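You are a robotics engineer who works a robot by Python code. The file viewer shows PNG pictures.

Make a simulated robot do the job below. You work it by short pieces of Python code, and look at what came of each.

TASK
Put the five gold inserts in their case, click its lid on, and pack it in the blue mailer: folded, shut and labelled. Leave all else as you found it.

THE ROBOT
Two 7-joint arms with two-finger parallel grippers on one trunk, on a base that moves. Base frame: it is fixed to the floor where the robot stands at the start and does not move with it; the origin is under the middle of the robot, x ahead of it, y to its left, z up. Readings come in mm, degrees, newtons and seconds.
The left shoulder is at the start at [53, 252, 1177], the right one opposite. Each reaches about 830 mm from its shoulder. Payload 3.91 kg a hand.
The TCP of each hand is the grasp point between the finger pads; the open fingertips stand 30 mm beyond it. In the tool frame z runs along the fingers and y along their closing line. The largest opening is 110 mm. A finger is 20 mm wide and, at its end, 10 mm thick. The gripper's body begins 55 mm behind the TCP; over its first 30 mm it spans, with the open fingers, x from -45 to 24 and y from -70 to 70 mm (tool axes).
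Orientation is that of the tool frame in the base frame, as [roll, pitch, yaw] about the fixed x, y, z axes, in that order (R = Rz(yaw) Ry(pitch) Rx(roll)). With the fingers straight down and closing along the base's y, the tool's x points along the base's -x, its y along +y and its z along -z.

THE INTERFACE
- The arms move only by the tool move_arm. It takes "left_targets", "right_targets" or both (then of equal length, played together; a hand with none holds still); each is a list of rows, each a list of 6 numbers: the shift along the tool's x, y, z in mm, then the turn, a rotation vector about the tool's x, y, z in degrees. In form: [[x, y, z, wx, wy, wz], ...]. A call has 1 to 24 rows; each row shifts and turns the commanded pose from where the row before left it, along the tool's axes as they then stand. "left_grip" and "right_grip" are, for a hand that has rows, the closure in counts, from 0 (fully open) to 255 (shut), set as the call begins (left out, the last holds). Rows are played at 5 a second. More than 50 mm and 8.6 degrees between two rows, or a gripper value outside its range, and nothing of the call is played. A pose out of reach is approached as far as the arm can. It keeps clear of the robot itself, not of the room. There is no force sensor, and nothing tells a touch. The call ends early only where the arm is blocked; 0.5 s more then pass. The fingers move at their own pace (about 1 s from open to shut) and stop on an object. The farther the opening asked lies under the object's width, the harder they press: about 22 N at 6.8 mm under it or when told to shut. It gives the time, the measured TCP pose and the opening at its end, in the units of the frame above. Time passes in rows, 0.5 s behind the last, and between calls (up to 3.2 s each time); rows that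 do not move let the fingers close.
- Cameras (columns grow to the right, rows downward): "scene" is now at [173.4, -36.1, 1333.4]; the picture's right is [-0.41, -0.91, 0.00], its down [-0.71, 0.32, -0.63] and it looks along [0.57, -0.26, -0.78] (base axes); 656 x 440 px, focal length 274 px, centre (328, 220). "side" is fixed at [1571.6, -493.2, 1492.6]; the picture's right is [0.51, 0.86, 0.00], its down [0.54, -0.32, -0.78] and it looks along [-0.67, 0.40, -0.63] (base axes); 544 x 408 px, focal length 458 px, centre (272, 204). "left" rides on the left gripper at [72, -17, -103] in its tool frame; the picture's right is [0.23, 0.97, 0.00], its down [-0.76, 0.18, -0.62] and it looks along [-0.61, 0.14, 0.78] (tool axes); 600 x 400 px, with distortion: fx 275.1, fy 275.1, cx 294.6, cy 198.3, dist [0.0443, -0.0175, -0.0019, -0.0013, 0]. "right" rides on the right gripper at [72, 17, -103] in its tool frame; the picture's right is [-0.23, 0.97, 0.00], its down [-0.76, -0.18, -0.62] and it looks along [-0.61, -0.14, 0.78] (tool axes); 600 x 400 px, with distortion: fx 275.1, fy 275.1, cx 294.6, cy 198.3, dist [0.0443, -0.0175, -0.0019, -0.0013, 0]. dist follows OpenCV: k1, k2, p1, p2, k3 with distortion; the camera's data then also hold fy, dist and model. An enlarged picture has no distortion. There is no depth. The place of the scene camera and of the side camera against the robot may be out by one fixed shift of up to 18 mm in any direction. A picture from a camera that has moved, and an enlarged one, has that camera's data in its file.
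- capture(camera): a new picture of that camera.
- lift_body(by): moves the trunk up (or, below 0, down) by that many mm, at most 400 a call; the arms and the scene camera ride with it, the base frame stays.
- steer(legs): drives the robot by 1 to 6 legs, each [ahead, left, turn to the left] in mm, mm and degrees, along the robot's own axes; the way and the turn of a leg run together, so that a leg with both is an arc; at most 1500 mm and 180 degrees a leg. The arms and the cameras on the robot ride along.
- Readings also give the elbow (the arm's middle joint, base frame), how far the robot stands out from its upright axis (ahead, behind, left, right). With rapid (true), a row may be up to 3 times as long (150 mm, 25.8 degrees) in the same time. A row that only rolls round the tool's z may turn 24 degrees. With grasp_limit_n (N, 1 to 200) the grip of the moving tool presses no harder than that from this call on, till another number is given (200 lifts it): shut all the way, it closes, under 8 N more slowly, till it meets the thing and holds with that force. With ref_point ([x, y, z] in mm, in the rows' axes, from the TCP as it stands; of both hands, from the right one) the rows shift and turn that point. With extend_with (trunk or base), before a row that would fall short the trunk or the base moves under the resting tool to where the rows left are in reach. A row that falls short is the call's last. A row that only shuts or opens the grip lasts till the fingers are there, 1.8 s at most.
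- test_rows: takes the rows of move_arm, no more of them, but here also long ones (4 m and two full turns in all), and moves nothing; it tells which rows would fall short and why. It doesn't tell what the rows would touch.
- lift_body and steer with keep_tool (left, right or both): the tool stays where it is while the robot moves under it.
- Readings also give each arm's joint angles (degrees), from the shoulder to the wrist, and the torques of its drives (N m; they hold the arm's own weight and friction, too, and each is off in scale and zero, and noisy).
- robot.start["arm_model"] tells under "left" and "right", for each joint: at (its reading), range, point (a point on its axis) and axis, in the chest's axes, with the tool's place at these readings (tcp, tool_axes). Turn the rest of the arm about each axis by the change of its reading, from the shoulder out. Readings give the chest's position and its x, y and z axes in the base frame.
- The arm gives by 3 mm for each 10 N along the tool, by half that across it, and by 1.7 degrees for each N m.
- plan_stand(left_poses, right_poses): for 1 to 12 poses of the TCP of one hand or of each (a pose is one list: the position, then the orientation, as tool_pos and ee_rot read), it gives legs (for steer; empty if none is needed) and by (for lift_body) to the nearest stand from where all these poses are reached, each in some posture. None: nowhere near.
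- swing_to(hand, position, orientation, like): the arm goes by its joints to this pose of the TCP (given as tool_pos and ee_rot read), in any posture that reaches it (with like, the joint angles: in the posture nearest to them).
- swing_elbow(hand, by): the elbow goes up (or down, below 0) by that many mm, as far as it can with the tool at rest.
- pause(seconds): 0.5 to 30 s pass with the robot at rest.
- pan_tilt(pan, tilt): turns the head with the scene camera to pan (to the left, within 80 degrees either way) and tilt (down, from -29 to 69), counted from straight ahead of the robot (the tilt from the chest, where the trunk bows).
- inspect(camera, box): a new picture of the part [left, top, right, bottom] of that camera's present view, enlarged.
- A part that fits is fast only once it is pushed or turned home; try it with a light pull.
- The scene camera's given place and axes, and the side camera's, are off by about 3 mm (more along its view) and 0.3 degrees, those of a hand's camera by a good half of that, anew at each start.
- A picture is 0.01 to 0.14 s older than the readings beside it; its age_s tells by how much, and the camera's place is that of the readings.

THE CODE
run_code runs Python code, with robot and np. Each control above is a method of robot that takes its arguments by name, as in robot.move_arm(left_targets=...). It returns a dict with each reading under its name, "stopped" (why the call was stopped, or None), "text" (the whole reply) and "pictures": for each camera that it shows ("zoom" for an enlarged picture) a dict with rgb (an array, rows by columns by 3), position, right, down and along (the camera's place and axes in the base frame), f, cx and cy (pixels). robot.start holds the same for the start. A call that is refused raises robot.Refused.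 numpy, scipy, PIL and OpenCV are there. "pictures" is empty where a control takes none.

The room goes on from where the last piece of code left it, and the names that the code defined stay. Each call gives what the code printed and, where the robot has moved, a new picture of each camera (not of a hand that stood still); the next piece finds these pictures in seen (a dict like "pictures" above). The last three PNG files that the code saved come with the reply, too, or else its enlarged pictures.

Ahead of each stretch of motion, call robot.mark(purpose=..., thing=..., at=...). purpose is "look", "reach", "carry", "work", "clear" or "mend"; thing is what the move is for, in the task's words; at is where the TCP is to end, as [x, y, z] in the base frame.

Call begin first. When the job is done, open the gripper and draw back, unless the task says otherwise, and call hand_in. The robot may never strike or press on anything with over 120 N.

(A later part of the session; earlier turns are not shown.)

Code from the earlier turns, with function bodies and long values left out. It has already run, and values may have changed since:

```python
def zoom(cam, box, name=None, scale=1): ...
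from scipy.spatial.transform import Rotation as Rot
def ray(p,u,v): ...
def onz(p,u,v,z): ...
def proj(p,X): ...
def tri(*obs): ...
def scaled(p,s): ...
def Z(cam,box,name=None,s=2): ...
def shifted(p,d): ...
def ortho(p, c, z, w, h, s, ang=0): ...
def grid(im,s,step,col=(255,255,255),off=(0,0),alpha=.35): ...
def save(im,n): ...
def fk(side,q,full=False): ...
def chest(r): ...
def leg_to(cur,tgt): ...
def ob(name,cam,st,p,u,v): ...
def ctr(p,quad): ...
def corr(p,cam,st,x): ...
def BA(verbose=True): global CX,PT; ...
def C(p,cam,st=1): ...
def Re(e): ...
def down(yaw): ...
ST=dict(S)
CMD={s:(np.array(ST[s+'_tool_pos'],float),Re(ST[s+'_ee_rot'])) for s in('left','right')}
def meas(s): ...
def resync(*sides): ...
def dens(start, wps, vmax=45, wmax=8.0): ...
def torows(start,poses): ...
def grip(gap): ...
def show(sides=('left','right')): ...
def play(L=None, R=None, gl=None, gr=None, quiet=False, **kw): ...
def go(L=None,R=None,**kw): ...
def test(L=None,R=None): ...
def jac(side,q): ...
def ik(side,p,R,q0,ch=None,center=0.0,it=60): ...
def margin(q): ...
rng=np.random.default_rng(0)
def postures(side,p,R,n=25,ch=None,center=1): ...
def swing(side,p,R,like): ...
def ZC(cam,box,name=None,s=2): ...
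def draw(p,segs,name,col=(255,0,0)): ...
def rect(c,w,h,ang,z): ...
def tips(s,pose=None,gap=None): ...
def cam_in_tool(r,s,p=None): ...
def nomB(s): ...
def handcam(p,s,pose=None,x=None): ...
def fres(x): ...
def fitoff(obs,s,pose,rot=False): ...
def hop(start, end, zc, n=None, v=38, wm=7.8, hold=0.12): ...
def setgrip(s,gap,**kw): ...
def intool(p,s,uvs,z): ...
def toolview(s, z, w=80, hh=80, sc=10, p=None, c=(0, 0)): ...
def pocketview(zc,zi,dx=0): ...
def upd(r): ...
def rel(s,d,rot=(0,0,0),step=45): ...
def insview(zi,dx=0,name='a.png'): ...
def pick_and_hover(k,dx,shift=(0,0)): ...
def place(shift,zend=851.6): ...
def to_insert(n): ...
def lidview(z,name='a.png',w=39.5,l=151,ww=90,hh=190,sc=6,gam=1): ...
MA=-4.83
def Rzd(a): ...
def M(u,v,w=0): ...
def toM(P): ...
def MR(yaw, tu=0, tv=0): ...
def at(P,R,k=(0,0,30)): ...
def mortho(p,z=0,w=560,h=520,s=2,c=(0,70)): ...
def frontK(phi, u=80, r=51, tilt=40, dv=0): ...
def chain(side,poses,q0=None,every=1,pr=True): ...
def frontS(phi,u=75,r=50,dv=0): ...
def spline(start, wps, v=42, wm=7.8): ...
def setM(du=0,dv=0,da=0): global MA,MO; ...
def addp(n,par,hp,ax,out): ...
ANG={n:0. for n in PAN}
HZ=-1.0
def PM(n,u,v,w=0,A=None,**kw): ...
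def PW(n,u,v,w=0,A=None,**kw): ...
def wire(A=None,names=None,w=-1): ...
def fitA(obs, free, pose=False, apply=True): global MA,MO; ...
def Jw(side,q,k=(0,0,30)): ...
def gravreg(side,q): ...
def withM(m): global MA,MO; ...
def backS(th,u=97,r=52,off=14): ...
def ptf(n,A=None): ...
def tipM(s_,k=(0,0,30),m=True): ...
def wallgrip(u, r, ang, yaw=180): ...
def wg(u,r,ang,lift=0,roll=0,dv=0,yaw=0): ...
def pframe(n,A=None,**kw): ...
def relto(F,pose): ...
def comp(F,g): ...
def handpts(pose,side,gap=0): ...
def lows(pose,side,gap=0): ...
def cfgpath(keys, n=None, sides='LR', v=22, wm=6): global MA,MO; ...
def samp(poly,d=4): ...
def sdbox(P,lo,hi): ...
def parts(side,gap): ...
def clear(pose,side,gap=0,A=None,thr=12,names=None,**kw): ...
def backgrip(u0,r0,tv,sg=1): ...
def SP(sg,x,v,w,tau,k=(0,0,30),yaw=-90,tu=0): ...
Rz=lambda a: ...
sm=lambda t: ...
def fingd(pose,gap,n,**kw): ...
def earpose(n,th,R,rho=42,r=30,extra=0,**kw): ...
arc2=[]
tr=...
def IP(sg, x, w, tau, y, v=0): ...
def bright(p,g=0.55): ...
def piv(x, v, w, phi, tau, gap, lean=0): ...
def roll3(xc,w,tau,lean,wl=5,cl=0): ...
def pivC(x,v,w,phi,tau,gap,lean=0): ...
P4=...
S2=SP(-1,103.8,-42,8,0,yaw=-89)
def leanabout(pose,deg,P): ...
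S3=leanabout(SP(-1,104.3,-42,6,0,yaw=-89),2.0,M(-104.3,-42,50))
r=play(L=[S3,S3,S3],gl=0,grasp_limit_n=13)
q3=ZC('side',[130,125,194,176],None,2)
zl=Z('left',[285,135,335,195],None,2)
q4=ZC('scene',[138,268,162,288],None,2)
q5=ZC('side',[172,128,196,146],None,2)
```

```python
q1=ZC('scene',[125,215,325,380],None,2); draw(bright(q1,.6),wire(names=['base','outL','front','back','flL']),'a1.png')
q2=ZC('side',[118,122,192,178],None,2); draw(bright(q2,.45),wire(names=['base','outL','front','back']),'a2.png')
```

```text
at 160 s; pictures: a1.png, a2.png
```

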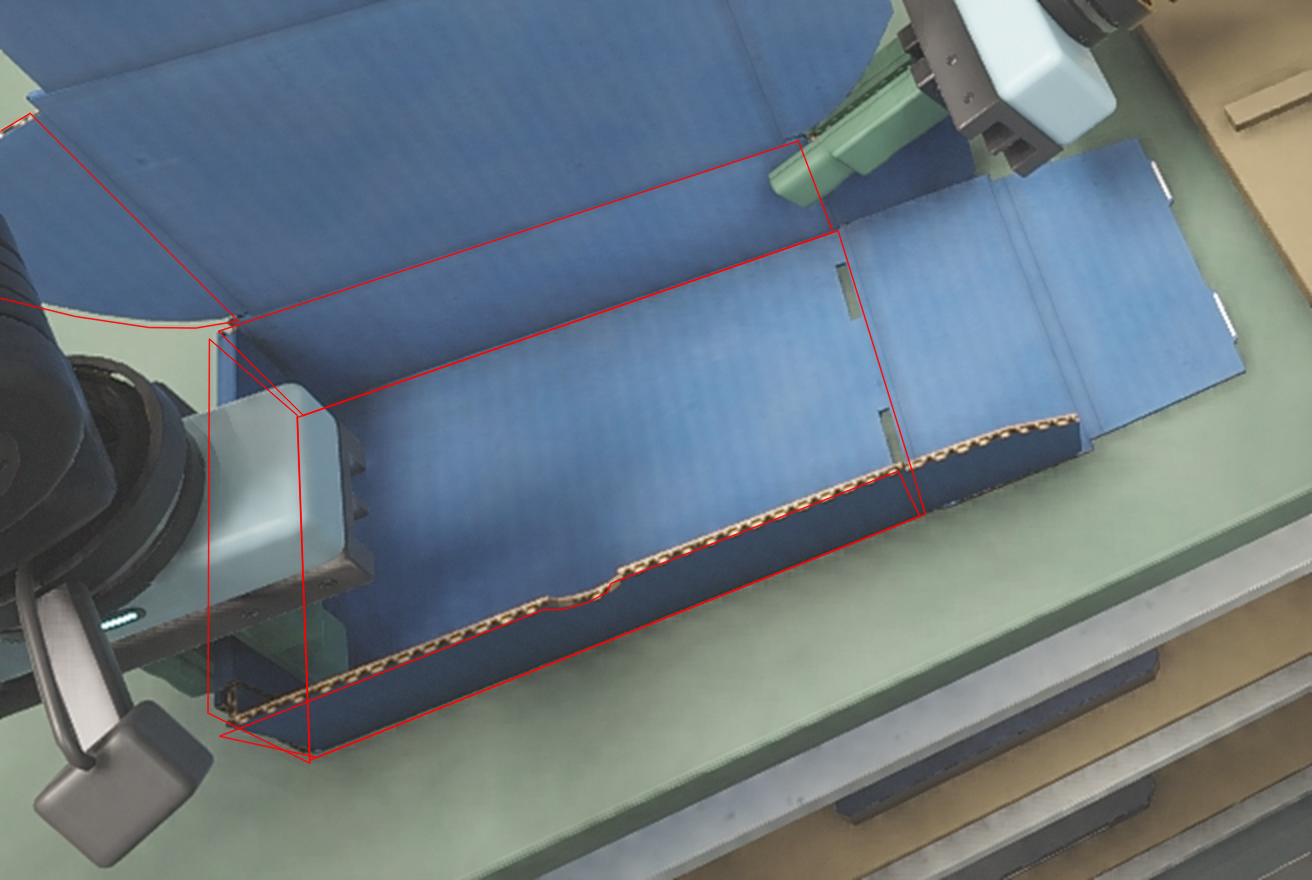

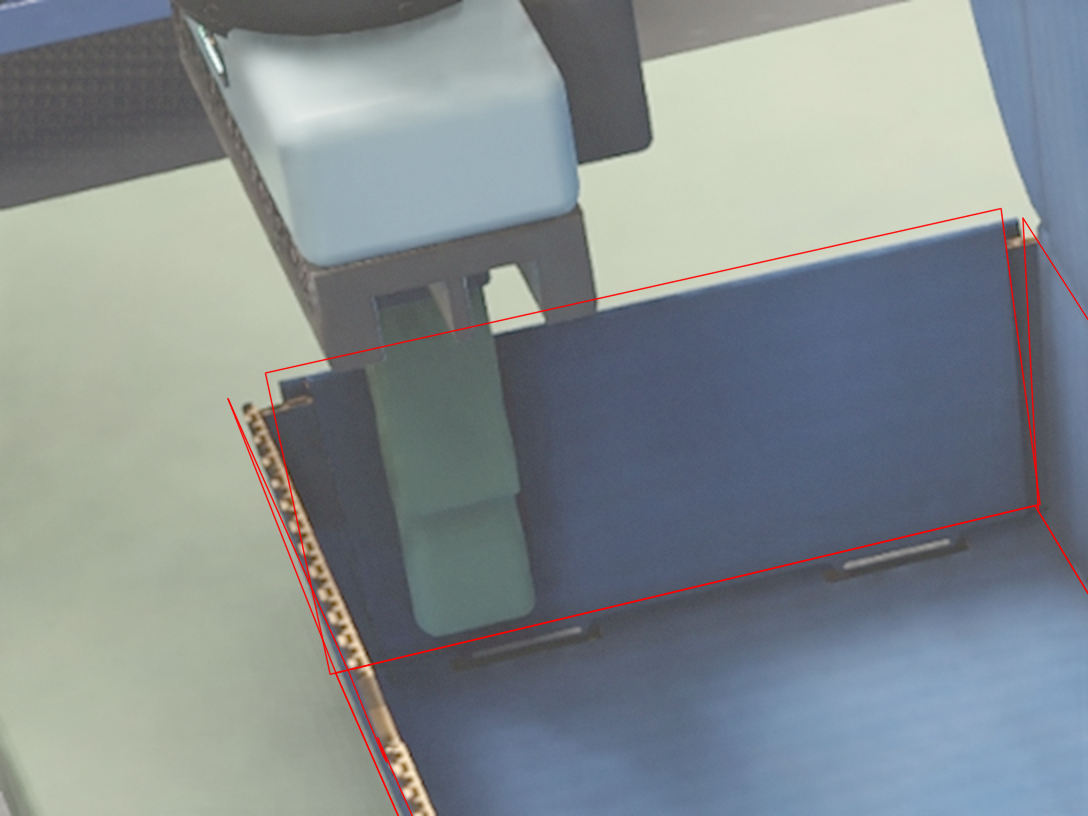

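```python
obs=[(q2,'outL',(-172,67.5),(1018,219)),(q2,'outL',(-172,-67.5),(280,382)),(q2,'front',(-105.3,-129.5),(248,407)),(q2,'back',(-105.3,129.5),(1039,228)),(q2,'base',(-99.8,35,0),(897,564)),(q2,'base',(-99.8,-35,0),(527,653)),
(q1,'back',(-105.3,129.5),(230,322)),(q1,'outL',(-172,67.5),(221,332)),(q1,'base',(101.8,35,0),(848,291)),(q1,'front',(-10.5,-129.5),(550,599)),(q1,'front',(10.5,-129.5),(621,571)),(q1,'front',(-105.3,-129.5),(229,722)),(q1,'front',(105.3,-129.5),(905,466)),(q1,'inR',(239,61),(1140,140)),(q1,'inR',(239,-61),(1244,371)),(q1,'base',(-107.5,-66.5),(308,753)),(q1,'back',(105.3,129.5),(803,137))]
fitA(obs,['outL','front','back'],pose=True)
GR=relto(pframe('back'),CMD['right']); A0=dict(ANG)
Ls,Rs=cfgpath([dict(back=90.3)],sides='R',wm=2.5)
pe,Re_=Rs[-1]; out=(pe-Re_[:,2]*90,Re_)
T55=MR(-90,0,55)
pre=at(M(-35,-98,50),T55); push=at(M(-35,-77.5,50),T55)
way=spline(out,[at(M(200,20,100),MR(-150,0,58)),at(M(150,-85,100),MR(-110,0,55)),at(M(30,-108,75),T55),pre])
for i,w in enumerate(way+[push]): print(i,toM(w[0]+w[1]@[0,0,30]),clear(w,'right',0,thr=10))
print(chain('right',Rs+[out]+way+[push],every=5)); print(test(R=[Rs[-1],out]+way[1::2]+[push]))
```

```text
{'outL': 90.9, 'front': 83.3, 'back': 85.6} pose [ 2.8  1.  -0.4] res [-0.3 -0.4 -0.2 -0.4 -0.3 -1.2  0.  -0.9  0.1  0.3 -0.   0.1 -0.8  0.2  0.3 -0.6  0.5 -0.  -0.1  0.1 -1.3  0.8 -0.6  0.3 -0.6 -0.7 -1.3 -0.3  1.1
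  0.7  2.9 -0.5  1.  -0.3]
0 [173.7  54.9  85.1] {}
1 [179.8  41.6  89.3] {}
2 [183.9  27.6  93.1] {}
3 [185.5  12.5  96.1] {}
4 [184.4  -3.6  98.4] {}
5 [179.8 -21.1  99.8] {}
6 [171.2 -40.   99.9] {}
7 [158.7 -58.3  99.1] {}
8 [141.  -75.   96.8] {}
9 [115.3 -89.2  92.5] {}
10 [ 78.6 -98.5  85. ] {}
11 [  40.2 -102.3   75.2] {}
12 [   2.2 -102.    63.4] {'body:front': 3.8, 'body:feR': 3.9}
13 [-35. -98.  50.] {'body:front': -1.3, 'body:feR': 1.0}
14 [-35.  -77.5  50. ] {'tip+:front': -6.1, 'tip-:front': -5.7, 'sh+:front': 4.0, 'sh-:front': -1.0, 'body:front': -15.6, 'body:feR': 1.0}
0 [ 76.  30. -72.  76. 122. -49. 104.] 0.0 elbow [ 475. -154.  201.] wrist [282.  77. 139.]
5 [ 68.  47. -56.  97. 113. -57.  92.] 0.0 elbow [ 560. -214.  213.] wrist [373.  32. 205.]
10 [ 61.  52. -55. 118.  96. -51.  75.] 0.0 elbow [ 583. -248.  208.] wrist [341. -57. 223.]
15 [ 62.  29. -68. 117.  64. -49.  72.] 0.0 elbow [ 472. -200.  147.] wrist [ 183. -102.  190.]
17 [ 65.  22. -70. 107.  65. -47.  68.] 0.0 elbow [ 434. -183.  144.] wrist [145. -77. 176.]
(array([ 64.5,  22.4, -69.5, 107. ,  65.2, -47.3,  68.4]), np.float64(0.0), 20)
every row is in reach
at 160 s; pictures: scene, side
```

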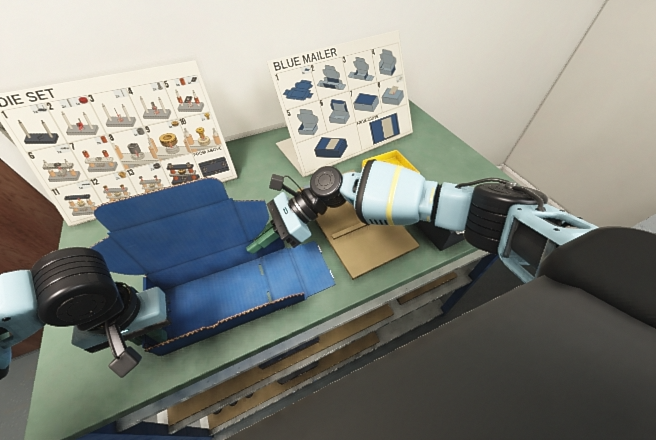

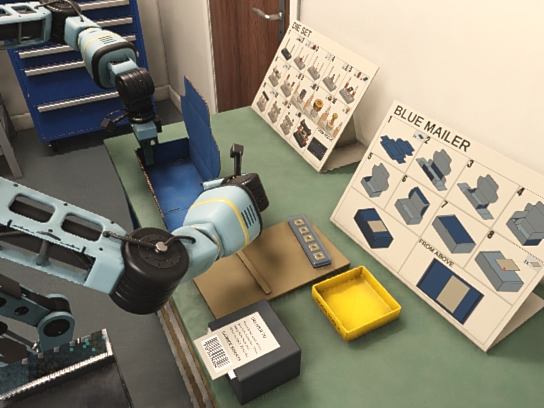

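```python
robot.mark(purpose='work',thing='back wall of the blue mailer',at=list(map(float,Rs[-1][0])))
play(R=Rs)
upd(robot.capture(camera='side')) if False else None
q2=ZC('side',[118,122,192,178],None,2); draw(bright(q2,.45),wire(names=['outL','front','back']),'a2.png')
zl=Z('left',[285,135,335,195],None,2); save(bright(zl,0.4)['rgb'],'a1.png')
show()
```

```text
right pos [ 765.5 -163.8  856. ] rot [-179.2  -63.3  175. ] gap 4.0 | err [5.3 2.9 0.4] [-0.8  0.3 -0.7] q [ 77.  32. -75.  78. 125. -46. 102.]
left pos [ 531.4 -251.8  847.3] rot [178.3  -0.3 -95. ] gap 9.8 | err [1.  0.7 8.8] [-0.4 -0.3 -0.4] q [ 104.   41. -104.  112.   75.  -76.   73.]
right pos [ 765.5 -163.8  856. ] rot [-179.2  -63.3  175. ] gap 4.0 | err [5.3 2.9 0.4] [-0.8  0.3 -0.7] q [ 77.  32. -75.  78. 125. -46. 102.]
at 161 s; pictures: scene, right, side, a2.png, a1.png
```

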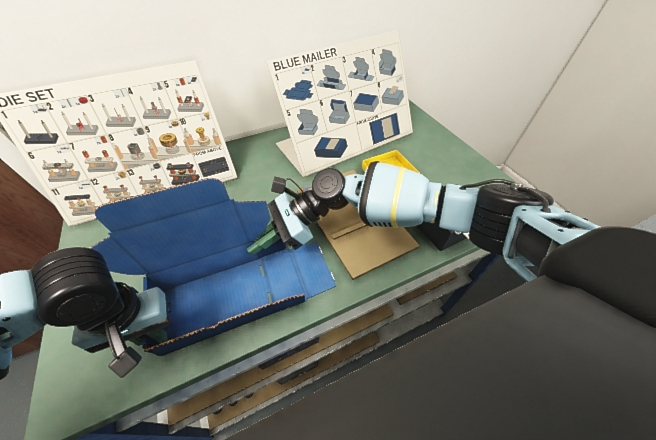

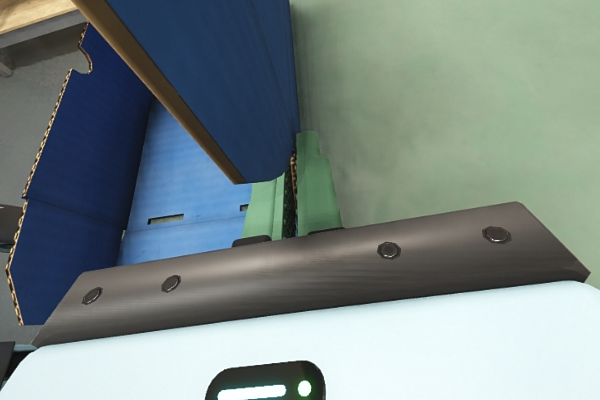

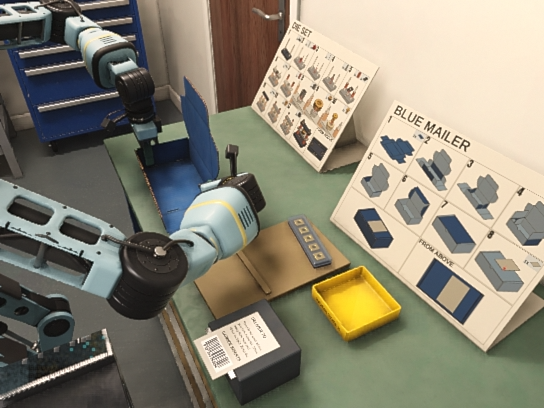

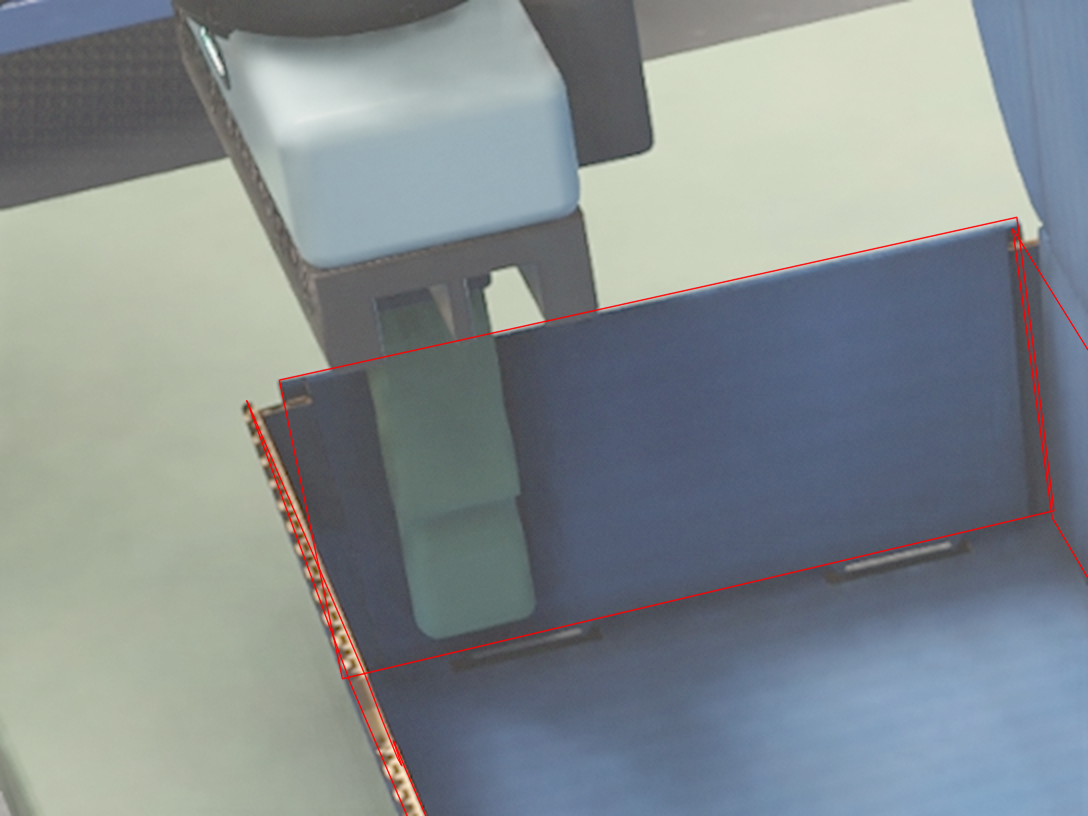

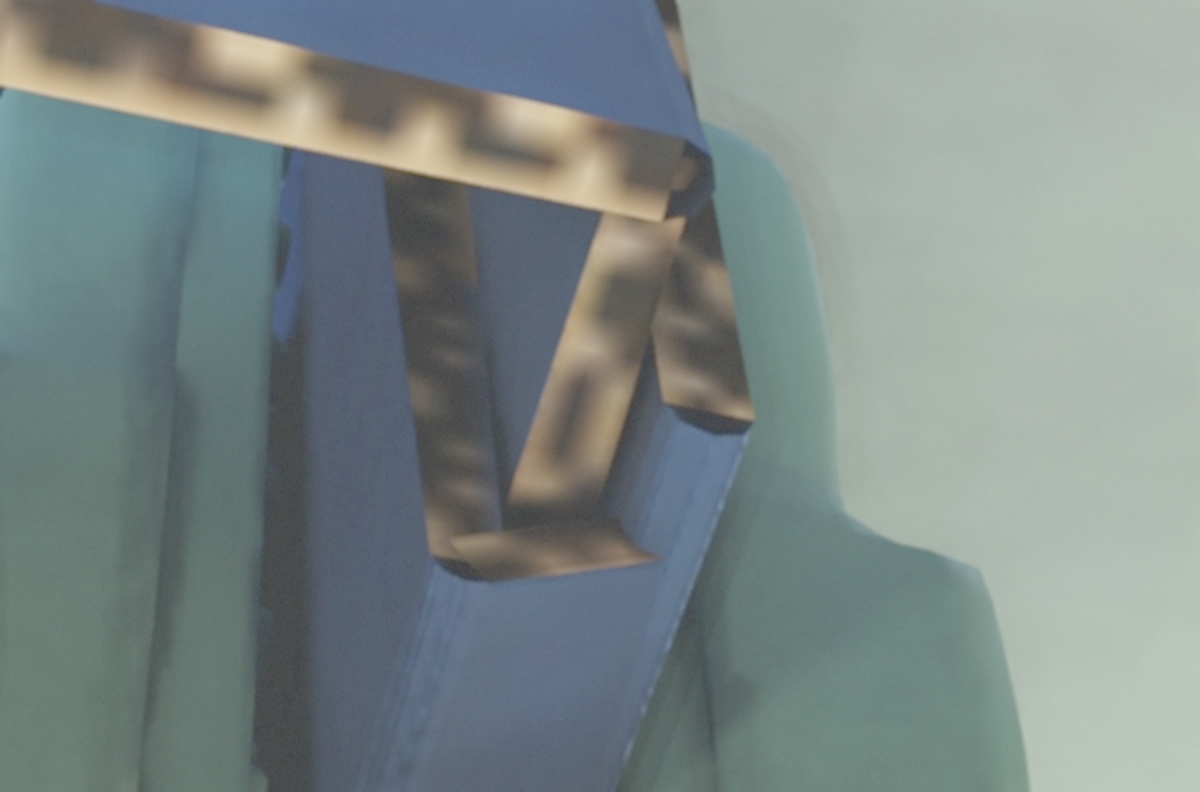

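```python
print(tipM('left'),tipM('left',(0,0,-18)),np.round(Rzd(-MA)@meas('left')[1],3))
xc=-tipM('left',(0,0,-18))[0]
S4=leanabout(SP(-1,xc-0.5,-42,24,0,yaw=-89.5),0.7,M(-xc,-42,62))
robot.mark(purpose='mend',thing='back wall of the blue mailer',at=list(map(float,S4[0])))
play(L=dens(CMD['left'],[(S4[0],S4[1],9)])+[S4],gl=13)
q2=ZC('side',[118,122,192,178],None,2); draw(bright(q2,.45),wire(names=['outL','front','back']),'a2.png')
zl=Z('left',[275,120,345,200],None,2); save(bright(zl,0.4)['rgb'],'a1.png')
show()
```

```text
[-107.3  -43.1   14.8] [-105.9  -42.9   62.8] [[ 0. -1. -0.]
 [-1. -0. -0.]
 [ 0.  0. -1.]]
left pos [ 532.3 -249.9  856.8] rot [178.8  -0.5 -95.2] gap 13.5 | err [-0.1  1.   0.3] [-0.5  0.5  0.3] q [ 104.   42. -103.  112.   77.  -77.   72.]
left pos [ 532.3 -249.9  856.8] rot [178.8  -0.5 -95.2] gap 13.5 | err [-0.1  1.   0.3] [-0.5  0.5  0.3] q [ 104.   42. -103.  112.   77.  -77.   72.]
right pos [ 762.8 -165.3  857.6] rot [-180.   -63.9  176. ] gap 2.7 | err [2.6 1.4 2. ] [-0.4  0.9 -0.4] q [ 77.  32. -74.  78. 125. -46. 101.]
at 162 s; pictures: scene, left, side, a2.png, a1.png
```

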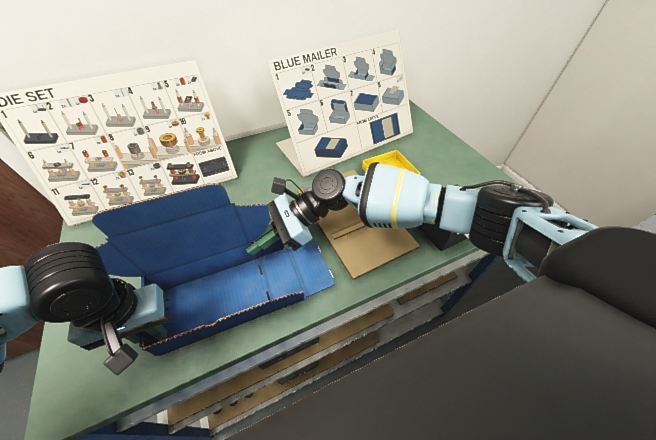

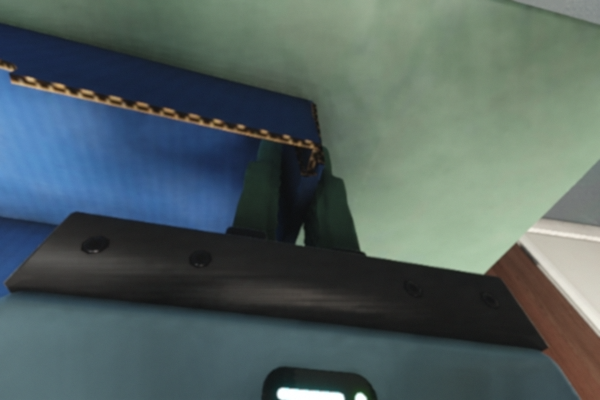

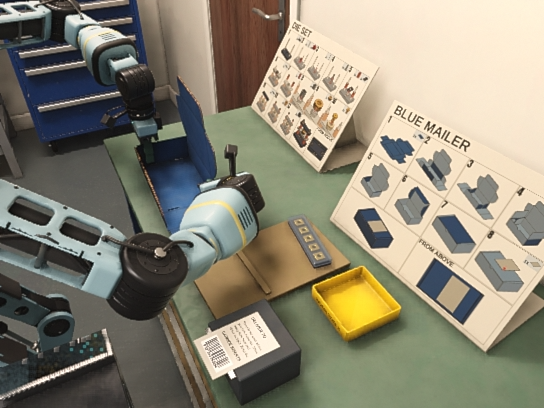

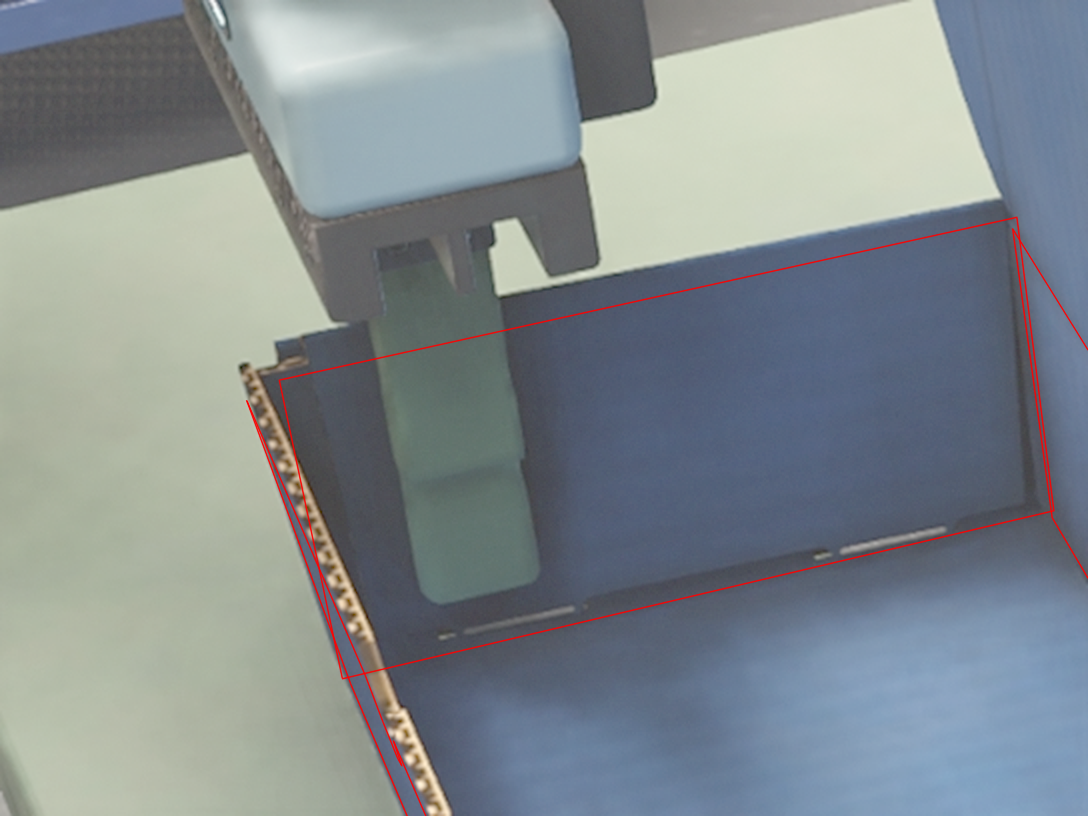

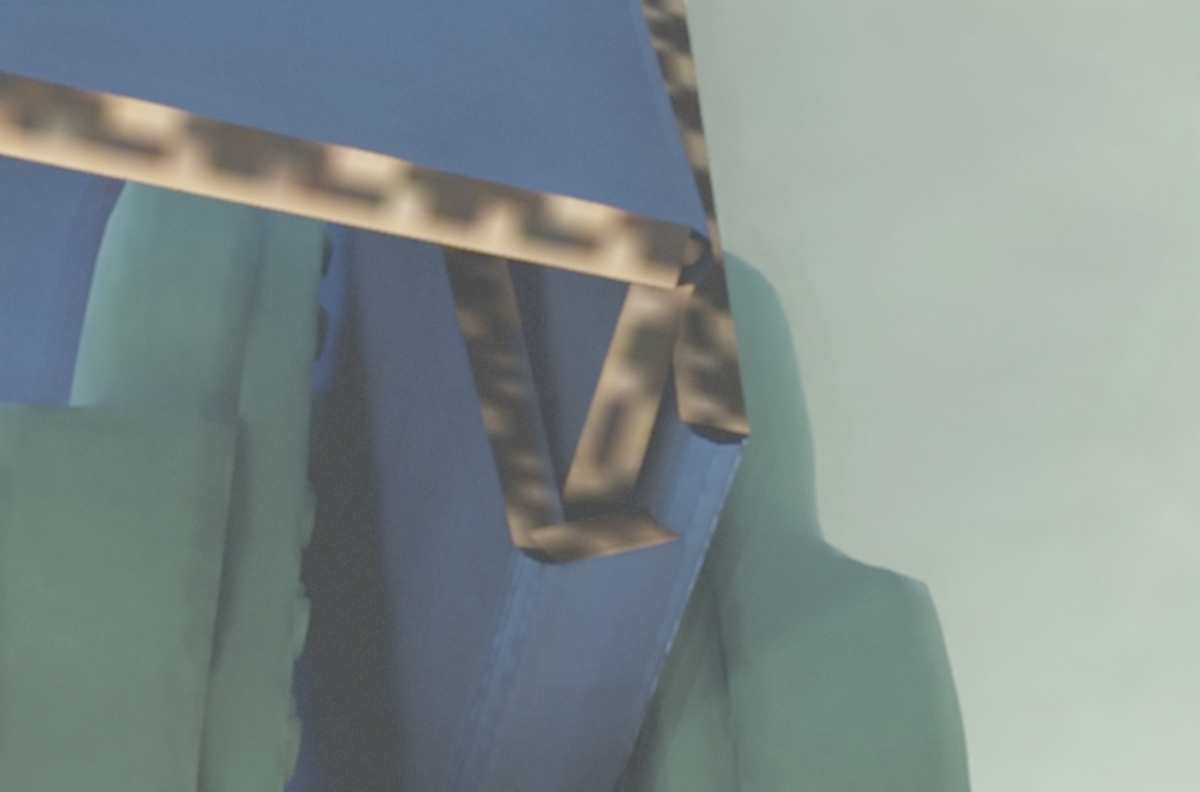

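```python
S5=(S4[0]+[0,0,-8],S4[1])
robot.mark(purpose='work',thing='left inner wall of the blue mailer',at=list(map(float,S5[0])))
play(L=dens(CMD['left'],[(S5[0],S5[1],4)]),quiet=True)
play(L=[S5,S5],gl=0)
q2=ZC('side',[118,122,192,178],None,2); draw(bright(q2,.45),wire(names=['outL','front','back']),'a2.png')
zl=Z('left',[275,120,345,200],None,2); save(bright(zl,0.4)['rgb'],'a1.png')
show()
```

```text
left pos [ 531.8 -250.8  847.9] rot [179.2  -0.6 -95.4] gap 8.8 | err [-0.6  0.1 -0.6] [-0.6  0.2  0.1] q [ 103.   42. -103.  112.   76.  -76.   72.]
left pos [ 531.8 -250.8  847.9] rot [179.2  -0.6 -95.4] gap 8.8 | err [-0.6  0.1 -0.6] [-0.6  0.2  0.1] q [ 103.   42. -103.  112.   76.  -76.   72.]
right pos [ 762.7 -164.2  857.2] rot [179.2 -63.1 176.7] gap 2.6 | err [2.5 2.5 1.6] [-0.1  0.1 -0.4] q [ 77.  32. -75.  78. 124. -46. 102.]
at 164 s; pictures: scene, left, side, a2.png, a1.png
```

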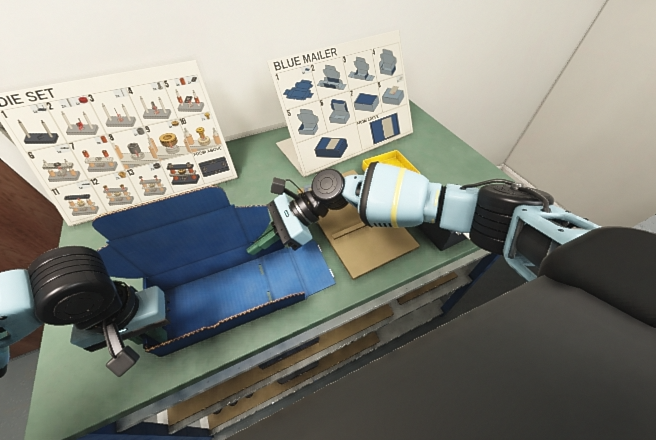

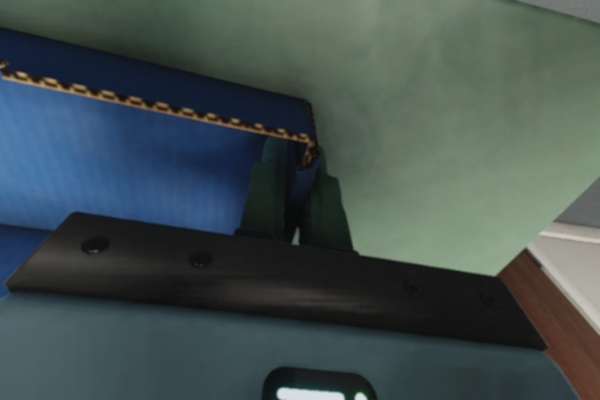

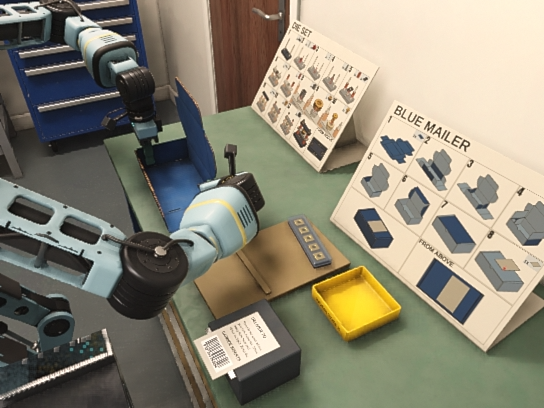

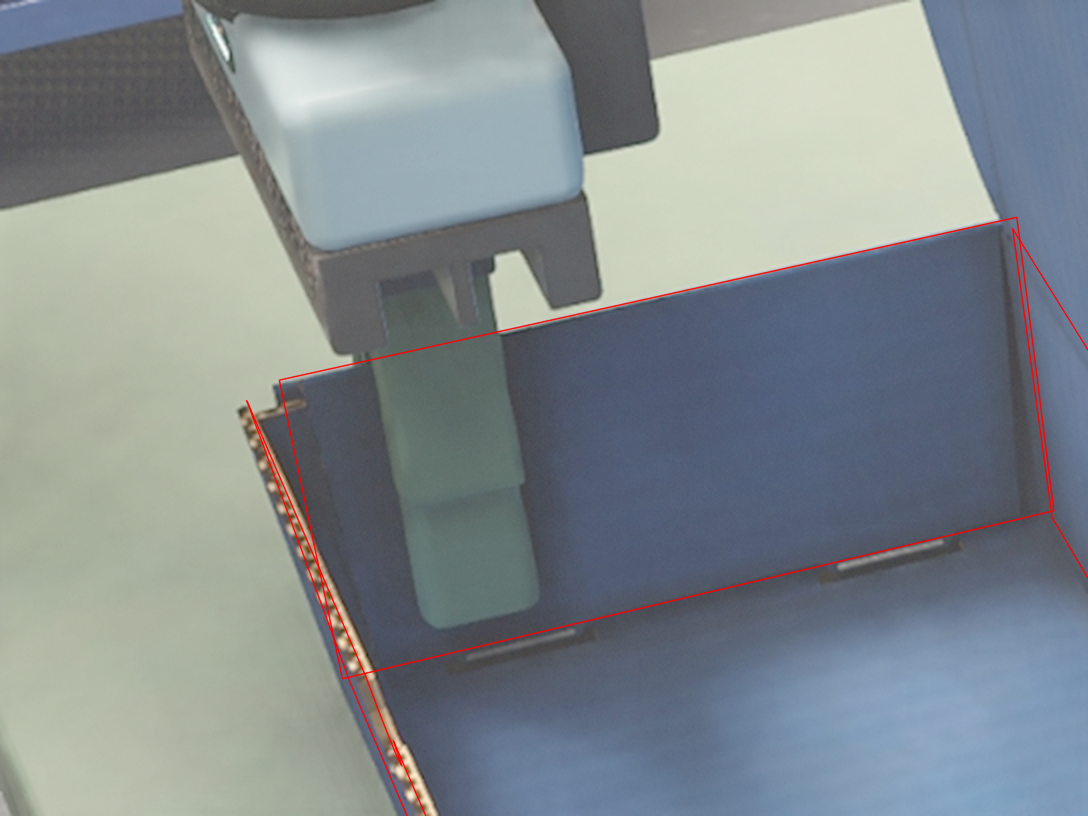

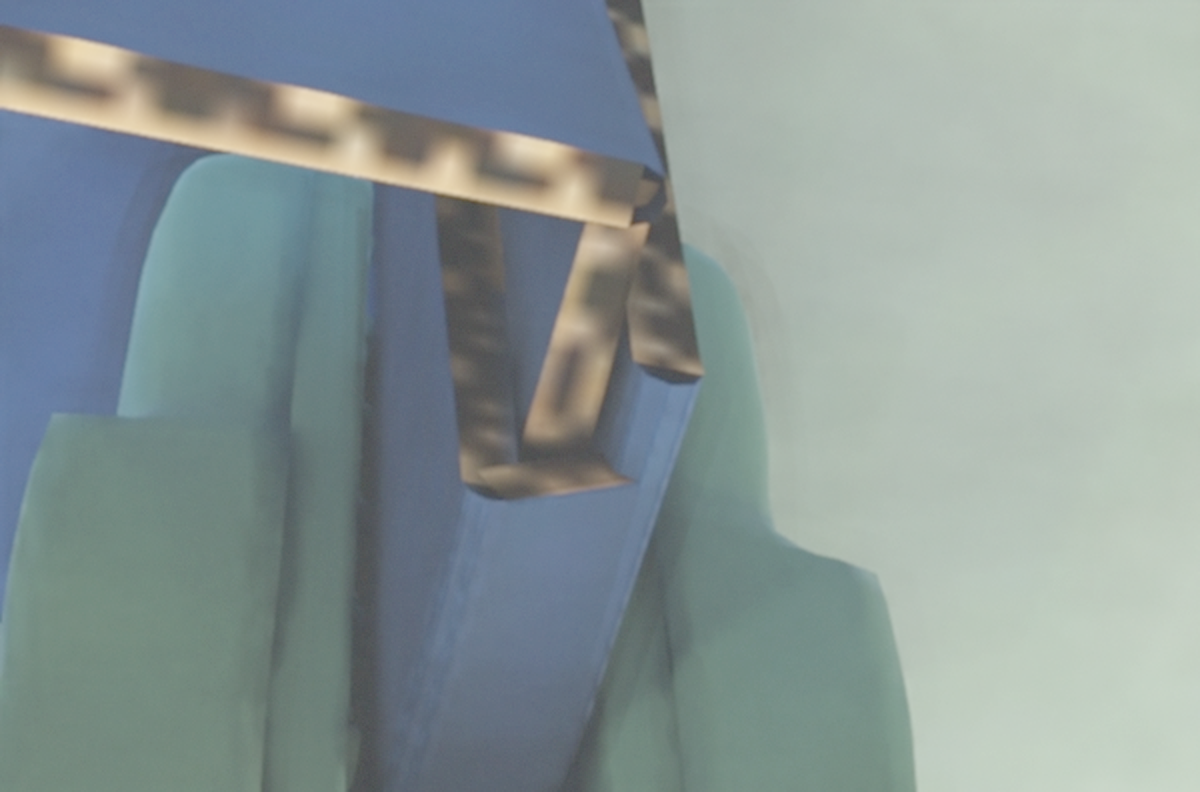

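```python
setM(0.3,-0.6,0.35); ANG.update(back=90,front=83,strL=70,inL=110,outL=90.5,feL=90,beL=90)
def handsamp(pose,side,gap):
    B,S=parts(side,gap); P=[]
    for lo,hi in B.values():
        g=np.meshgrid(*[np.linspace(a,b,max(2,int((b-a)/8)+1)) for a,b in zip(lo,hi)]); P.append(np.c_[[x.ravel() for x in g]].T)
    d=rng.normal(size=(300,3)); d/=np.linalg.norm(d,axis=1)[:,None]
    for c,r in S.values(): P.append(np.array(c)+r*d)
    return pose[0]+np.vstack(P)@pose[1].T
def hh(pR,gR,pL,gL):
    P=(handsamp(pL,'left',gL)-pR[0])@pR[1]; B,S=parts('right',gR)
    d={k:sdbox(P,*b).min() for k,b in B.items()}; d.update({k:np.linalg.norm(P-c,axis=1).min()-r for k,(c,r) in S.items()})
    k=min(d,key=d.get); return k,round(float(d[k]),1)
def RR(yaw,tv,az): return Rzd(MA)@Rzd(az)@Rzd(-MA)@MR(yaw,0,tv)
for tv,az,u in[(60,-20,-80),(62,-25,-80),(58,-30,-80),(65,-20,-85)]:
    R_=RR(-90,tv,az); w=at(M(u,-77,48),R_)
    print(tv,az,u,clear(w,'right',0,thr=12,front=90),hh(w,0,meas('left'),9))
```

```text
60 -20 -80 {'tip+:front': -0.6, 'tip-:front': 0.5, 'sh+:front': 8.5, 'sh-:front': 8.6} ('body', 5.9)
62 -25 -80 {'tip+:front': -0.8, 'tip-:front': 0.9, 'sh+:front': 10.8, 'sh-:front': 11.2} ('body', 11.1)
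58 -30 -80 {'tip+:front': -1.0, 'tip-:front': 1.0} ('body', 1.8)
65 -20 -85 {'tip+:front': -0.5, 'tip-:front': -0.1, 'sh+:front': 8.6, 'sh-:front': 9.2, 'bump:front': 9.6} ('body', 8.4)
at 164 s; pictures: none, as the robot has not moved
```

```python
RP=RR(-90,65,-22)
def cornerv(w): return max(toM(w[0]+w[1]@[x,y,30])[1] for x in(-10,10) for y in(-10,10))
w=at(M(-72,-77,48),RP); dv=-65.2-cornerv(w); push=at(M(-72,-77+dv,48),RP); pre=at(M(-68,-77+dv-18,48),RP)
pe,Re_=CMD['right']; out=(pe-Re_[:,2]*88,Re_)
way=spline(out,[at(M(200,10,105),RR(-150,62,-3)),at(M(150,-100,100),RR(-108,63,-14)),at(M(20,-125,62),RP),pre])
for i,w in enumerate(way+[push]): print(i,toM(w[0]+w[1]@[0,0,30]),clear(w,'right',0,thr=10),hh(w,0,meas('left'),9))
print(chain('right',[out]+way+[push],every=4)); print(test(R=[out]+way+[push]))
```

```text
0 [172.9  51.2  85.8] {} ('tip-', 212.6)
1 [179.6  34.8  91.4] {} ('tip-', 215.7)
2 [183.9  17.6  96.1] {} ('tip+', 217.2)
3 [185.4  -0.5  99.6] {} ('tip+', 215.6)
4 [183.4 -19.6 101.8] {} ('tip+', 212.6)
5 [177.2 -40.1 102.2] {} ('tip+', 206.1)
6 [166.1 -61.4 100.9] {} ('tip+', 194.8)
7 [149.2 -81.6  97.7] {} ('tip+', 179.1)
8 [ 122.7 -100.    91.3] {} ('tip+', 156.8)
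9 [  86.4 -112.2   81.3] {} ('tip+', 127.3)
10 [  48.  -116.    70.9] {} ('tip+', 95.4)
11 [   8.9 -113.4   62.1] {} ('tip+', 65.6)
12 [ -29.9 -105.7   54.5] {} ('tip+', 48.0)
13 [-68.  -94.1  48. ] {'tip+:front': 8.2} ('body', 32.2)
14 [-72.  -76.1  48. ] {'tip+:front': -5.2, 'tip-:front': -4.8, 'sh+:front': 1.3, 'sh-:front': 1.7} ('body', 18.4)
0 [ 76.  42. -68.  83. 125. -54. 102.] 0.0 elbow [ 531. -180.  226.] wrist [360.  73. 179.]
4 [ 64.  53. -57. 107. 111. -47.  87.] 0.0 elbow [ 584. -244.  220.] wrist [378. -15. 204.]
8 [ 53.  58. -58. 129.  79. -31.  86.] 0.0 elbow [ 602. -286.  213.] wrist [ 339. -125.  200.]
12 [ 41.  30. -61. 127.  28. -42.  96.] 0.0 elbow [ 476. -294.   93.] wrist [ 194. -185.  156.]
15 [ 46.  15. -63. 111.  25. -42.  94.] 0.0 elbow [ 394. -263.   79.] wrist [ 113. -151.  141.]
(array([ 45.8,  15.1, -63.3, 111.1,  24.7, -41.6,  94.2]), np.float64(0.0), 11)
every row is in reach
at 164 s; pictures: scene, side
```

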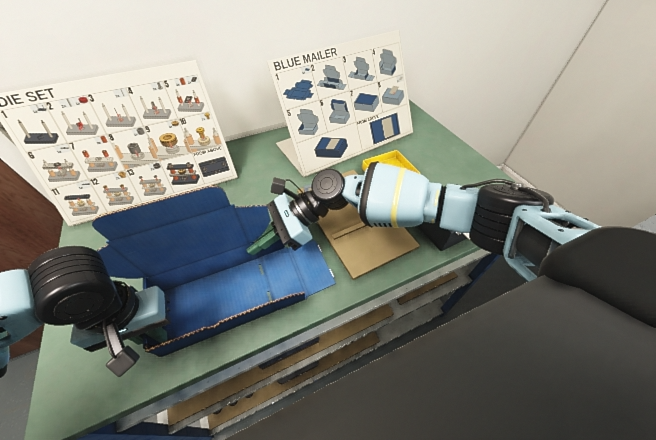

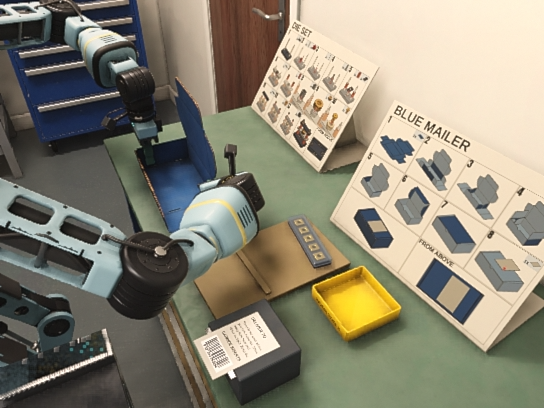

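```python
def chain0(side,poses,q0=None,every=1,pr=True):
    q=np.array(ST[side+'_joint angles'] if q0 is None else q0,float); zs=[]
    for i,w in enumerate(poses):
        q,e,P=ik(side,w[0],w[1],q,center=0,it=30); zs.append(P[3][2])
        if pr and (i%every==0 or i==len(poses)-1): print(i,np.round(q),round(e,1),'elbow',np.round(P[3]),'wrist',np.round(P[5]))
    return q,round(min(zs))
print(chain0('right',dens(CMD['right'],[out])+way+[push],every=2))
print('check on the left history')
print(chain0('left',P4,q0=[96,40,-97,120,62,-85,160],every=20), 'actual [103 42 -102 113 76 -76 72]')
print(chain0('left',tr+arc2,q0=[108,58,-117,112,121,-31,25],every=30),'actual [94 47 -95 81 134 -55 9]')
```

```text
0 [ 78.  37. -73.  81. 126. -49. 101.] 0.0 elbow [1132. -435. 1024.] wrist [ 968. -181.  962.]
2 [ 77.  46. -71.  90. 126. -50.  96.] 0.0 elbow [1172. -464. 1041.] wrist [1013. -204.  990.]
4 [ 74.  53. -69. 101. 121. -44.  87.] 0.0 elbow [1198. -496. 1048.] wrist [1019. -249. 1003.]
6 [ 71.  59. -69. 113. 114. -37.  80.] 0.0 elbow [1217. -524. 1055.] wrist [1012. -298. 1009.]
8 [ 70.  62. -73. 124.  98. -27.  81.] 0.0 elbow [1226. -540. 1060.] wrist [ 988. -352. 1007.]
10 [ 63.  58. -75. 132.  55. -24. 104.] 0.0 elbow [1211. -540. 1029.] wrist [ 937. -403.  994.]
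12 [ 52.  42. -71. 131.  27. -35. 111.] 0.0 elbow [1146. -533.  949.] wrist [ 857. -427.  969.]
14 [ 51.  26. -72. 121.  18. -39. 110.] 0.0 elbow [1069. -511.  908.] wrist [ 779. -415.  950.]
16 [ 55.  19. -73. 111.  20. -38. 109.] 0.0 elbow [1028. -484.  907.] wrist [ 740. -382.  943.]
(array([ 54.7,  18.6, -73. , 111.1,  19.7, -37.9, 108.6]), 901)
check on the left history
0 [ 96.  43. -97. 121.  62. -81. 152.] 0.0 elbow [ 250. -352. 1098.] wrist [ 548. -300. 1038.]
9 [ 104.   44. -103.  114.   76.  -75.   72.] 0.0 elbow [ 245. -348. 1131.] wrist [ 526. -252. 1046.]
(array([ 103.8,   43.7, -103. ,  113.7,   76.2,  -75.3,   72.3]), 1098) actual [103 42 -102 113 76 -76 72]
0 [ 106.   62. -114.  109.  126.  -36.   17.] 0.0 elbow [ 167. -421. 1144.] wrist [ 371. -241.  999.]
16 [ 101.   46. -106.   82.  143.  -51.    3.] 0.0 elbow [ 232. -359. 1120.] wrist [ 396. -134.  986.]
(array([ 101.2,   46.3, -106.2,   81.7,  143.3,  -51.2,    2.5]), 1096) actual [94 47 -95 81 134 -55 9]
at 164 s; pictures: none, as the robot has not moved
```

```python
def R3(yaw,tv,az): return Rzd(MA)@Rzd(az)@Rzd(-MA)@MR(yaw,0,tv)
res=[]
for yaw in(-180,-135,-90):
  for tv,az,u in[(60,-10,-70),(55,-12,-60),(50,-14,-55),(45,-16,-45),(40,-20,-35),(62,0,-72),(50,0,-55)]:
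    R_=R3(yaw,tv,az); w=at(M(u,-77,50),R_); dv=-65.2-cornerv(w); push=at(M(u,-77+dv,50),R_); pre=at(M(u+4,-77+dv-18,50),R_)
    way=spline(out,[at(M(180,10,105),R3(-180+(yaw+180)*.35,58,0)),at(M(130,-100,100),R3(-180+(yaw+180)*.8,tv,az*.6)),at(M(u+70,-120,66),R_),pre])
    q,z=chain0('right',dens(CMD['right'],[out])+way+[push],pr=False)
    c={k:v for k,v in clear(push,'right',0,thr=8,front=90).items() if k[:3]!='tip'}
    print(yaw,tv,az,u,'minz',z,np.round(q),hh(push,0,meas('left'),9),c)
```

```text
-180 60 -10 -70 minz 903 [ 55.  17. -65. 108.  47. -45. 170.] ('sh+', 17.3) {'sh+:front': -2.7}
-180 55 -12 -60 minz 889 [ 51.  14. -59. 110.  42. -56. 170.] ('sh+', 18.6) {'sh+:front': -1.5}
-180 50 -14 -55 minz 879 [ 48.  10. -55. 111.  38. -66. 170.] ('sh+', 18.1) {'sh+:front': 0.1}
-180 45 -16 -45 minz 873 [ 46.   7. -52. 113.  34. -76. 170.] ('sh+', 21.4) {'sh+:front': 1.9}
-180 40 -20 -35 minz 864 [ 42.   2. -48. 114.  27. -85. 171.] ('sh+', 26.0) {'sh+:front': 7.0}
-180 62 0 -72 minz 999 [ 82.  21. -93. 102.  72. -21. 165.] ('sh+', 16.9) {'sh+:front': -6.4, 'sh-:front': 7.2, 'body:front': 5.0, 'bump:front': -7.5}
-180 50 0 -55 minz 979 [ 75.  20. -80. 105.  64. -46. 168.] ('sh+', 15.7) {'sh+:front': -1.2, 'sh-:front': 7.2}
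-135 60 -10 -70 minz 955 [ 70.  21. -83. 108.  43. -34. 143.] ('body', 11.9) {'sh+:front': 2.7, 'bump:front': 1.9}
-135 55 -12 -60 minz 970 [ 74.  21. -85. 111.  40. -40. 150.] ('body', 15.2) {'sh+:front': 4.7}
-135 50 -14 -55 minz 987 [ 78.  20. -87. 112.  40. -45. 157.] ('body', 13.8) {'sh+:front': 6.7}
-135 45 -16 -45 minz 1006 [ 82.  20. -90. 113.  41. -50. 161.] ('body', 16.5) {}
-135 40 -20 -35 minz 1022 [ 85.  18. -92. 114.  42. -56. 168.] ('body', 19.5) {}
-135 62 0 -72 minz 979 [ 76.  21. -87. 102.  70. -26. 117.] ('body', 8.2) {'sh+:front': -1.0, 'sh-:front': 4.3, 'body:front': 5.2, 'bump:front': -0.3}
-135 50 0 -55 minz 1012 [ 83.  21. -89. 105.  65. -38. 129.] ('body', 9.1) {'sh+:front': 3.3, 'sh-:front': 4.5}
-90 60 -10 -70 minz 951 [ 69.  21. -81. 108.  44. -34.  96.] ('body', 9.9) {'sh+:front': 3.4, 'sh-:front': 2.9, 'body:front': 0.3}
-90 55 -12 -60 minz 967 [ 73.  21. -84. 110.  41. -40. 104.] ('body', 13.0) {'sh+:front': 5.5, 'sh-:front': 4.2, 'body:front': 4.5}
-90 50 -14 -55 minz 983 [ 77.  20. -86. 111.  40. -46. 110.] ('body', 11.9) {'sh+:front': 7.6, 'sh-:front': 5.6}
-90 45 -16 -45 minz 1001 [ 81.  20. -88. 113.  42. -51. 115.] ('body', 14.0) {'sh-:front': 7.2}
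-90 40 -20 -35 minz 1017 [ 84.  19. -90. 114.  42. -57. 122.] ('body', 15.7) {}
-90 62 0 -72 minz 967 [ 73.  21. -82. 101.  71. -30.  68.] ('body', 8.1) {'sh+:front': 0.5, 'sh-:front': -2.8, 'body:front': -16.8}
-90 50 0 -55 minz 1001 [ 80.  20. -86. 105.  65. -41.  81.] ('body', 9.0) {'sh+:front': 5.6, 'sh-:front': -2.8, 'body:front': -8.9}
at 164 s; pictures: none, as the robot has not moved
```

```python
RP=R3(-90,45,-16); u=-42
w=at(M(u,-77,50),RP); dv=-65.2-cornerv(w); push=at(M(u,-77+dv,50),RP); pre=at(M(u+4,-77+dv-17,50),RP)
way=spline(out,[at(M(180,10,105),R3(-148,56,0)),at(M(130,-100,100),R3(-108,46,-10)),at(M(u+70,-120,66),RP),pre])
print([clear(w,'right',0,thr=8) for w in way]); print(chain0('right',dens(CMD['right'],[out])+way+[push],pr=False))
robot.mark(purpose='clear',thing='back wall of the blue mailer',at=list(map(float,out[0])))
setgrip('right',16,quiet=True)
go(R=[(out[0],out[1],30)],quiet=True)
robot.mark(purpose='reach',thing='front wall of the blue mailer',at=list(map(float,pre[0])))
r=play(R=way,gr=0); print(ST['right_elbow'])
q2=ZC('side',[118,122,192,178],None,2); draw(bright(q2,.45),wire(names=['outL','front','back']),'a2.png')
zl=Z('left',[275,120,345,200],None,2); save(bright(zl,0.4)['rgb'],'a1.png')
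```

```text
[{}, {}, {}, {}, {}, {}, {}, {}, {}, {}, {}, {}, {'tip+:front': 7.1}]
(array([ 80.6,  20.1, -88.2, 113.1,  41.6, -50.8, 114.6]), 1002)
right pos [ 616.2 -319.2  876. ] rot [ 135.1   -0.2 -111.9] gap 0.0 | err [ 1.5 -1.   2.3] [-0.2 -0.  -0.3] q [ 78.  21. -87. 117.  39. -54. 116.]
[1044.2, -398.3, 999.5]
at 170 s; pictures: scene, right, side, a2.png, a1.png
```

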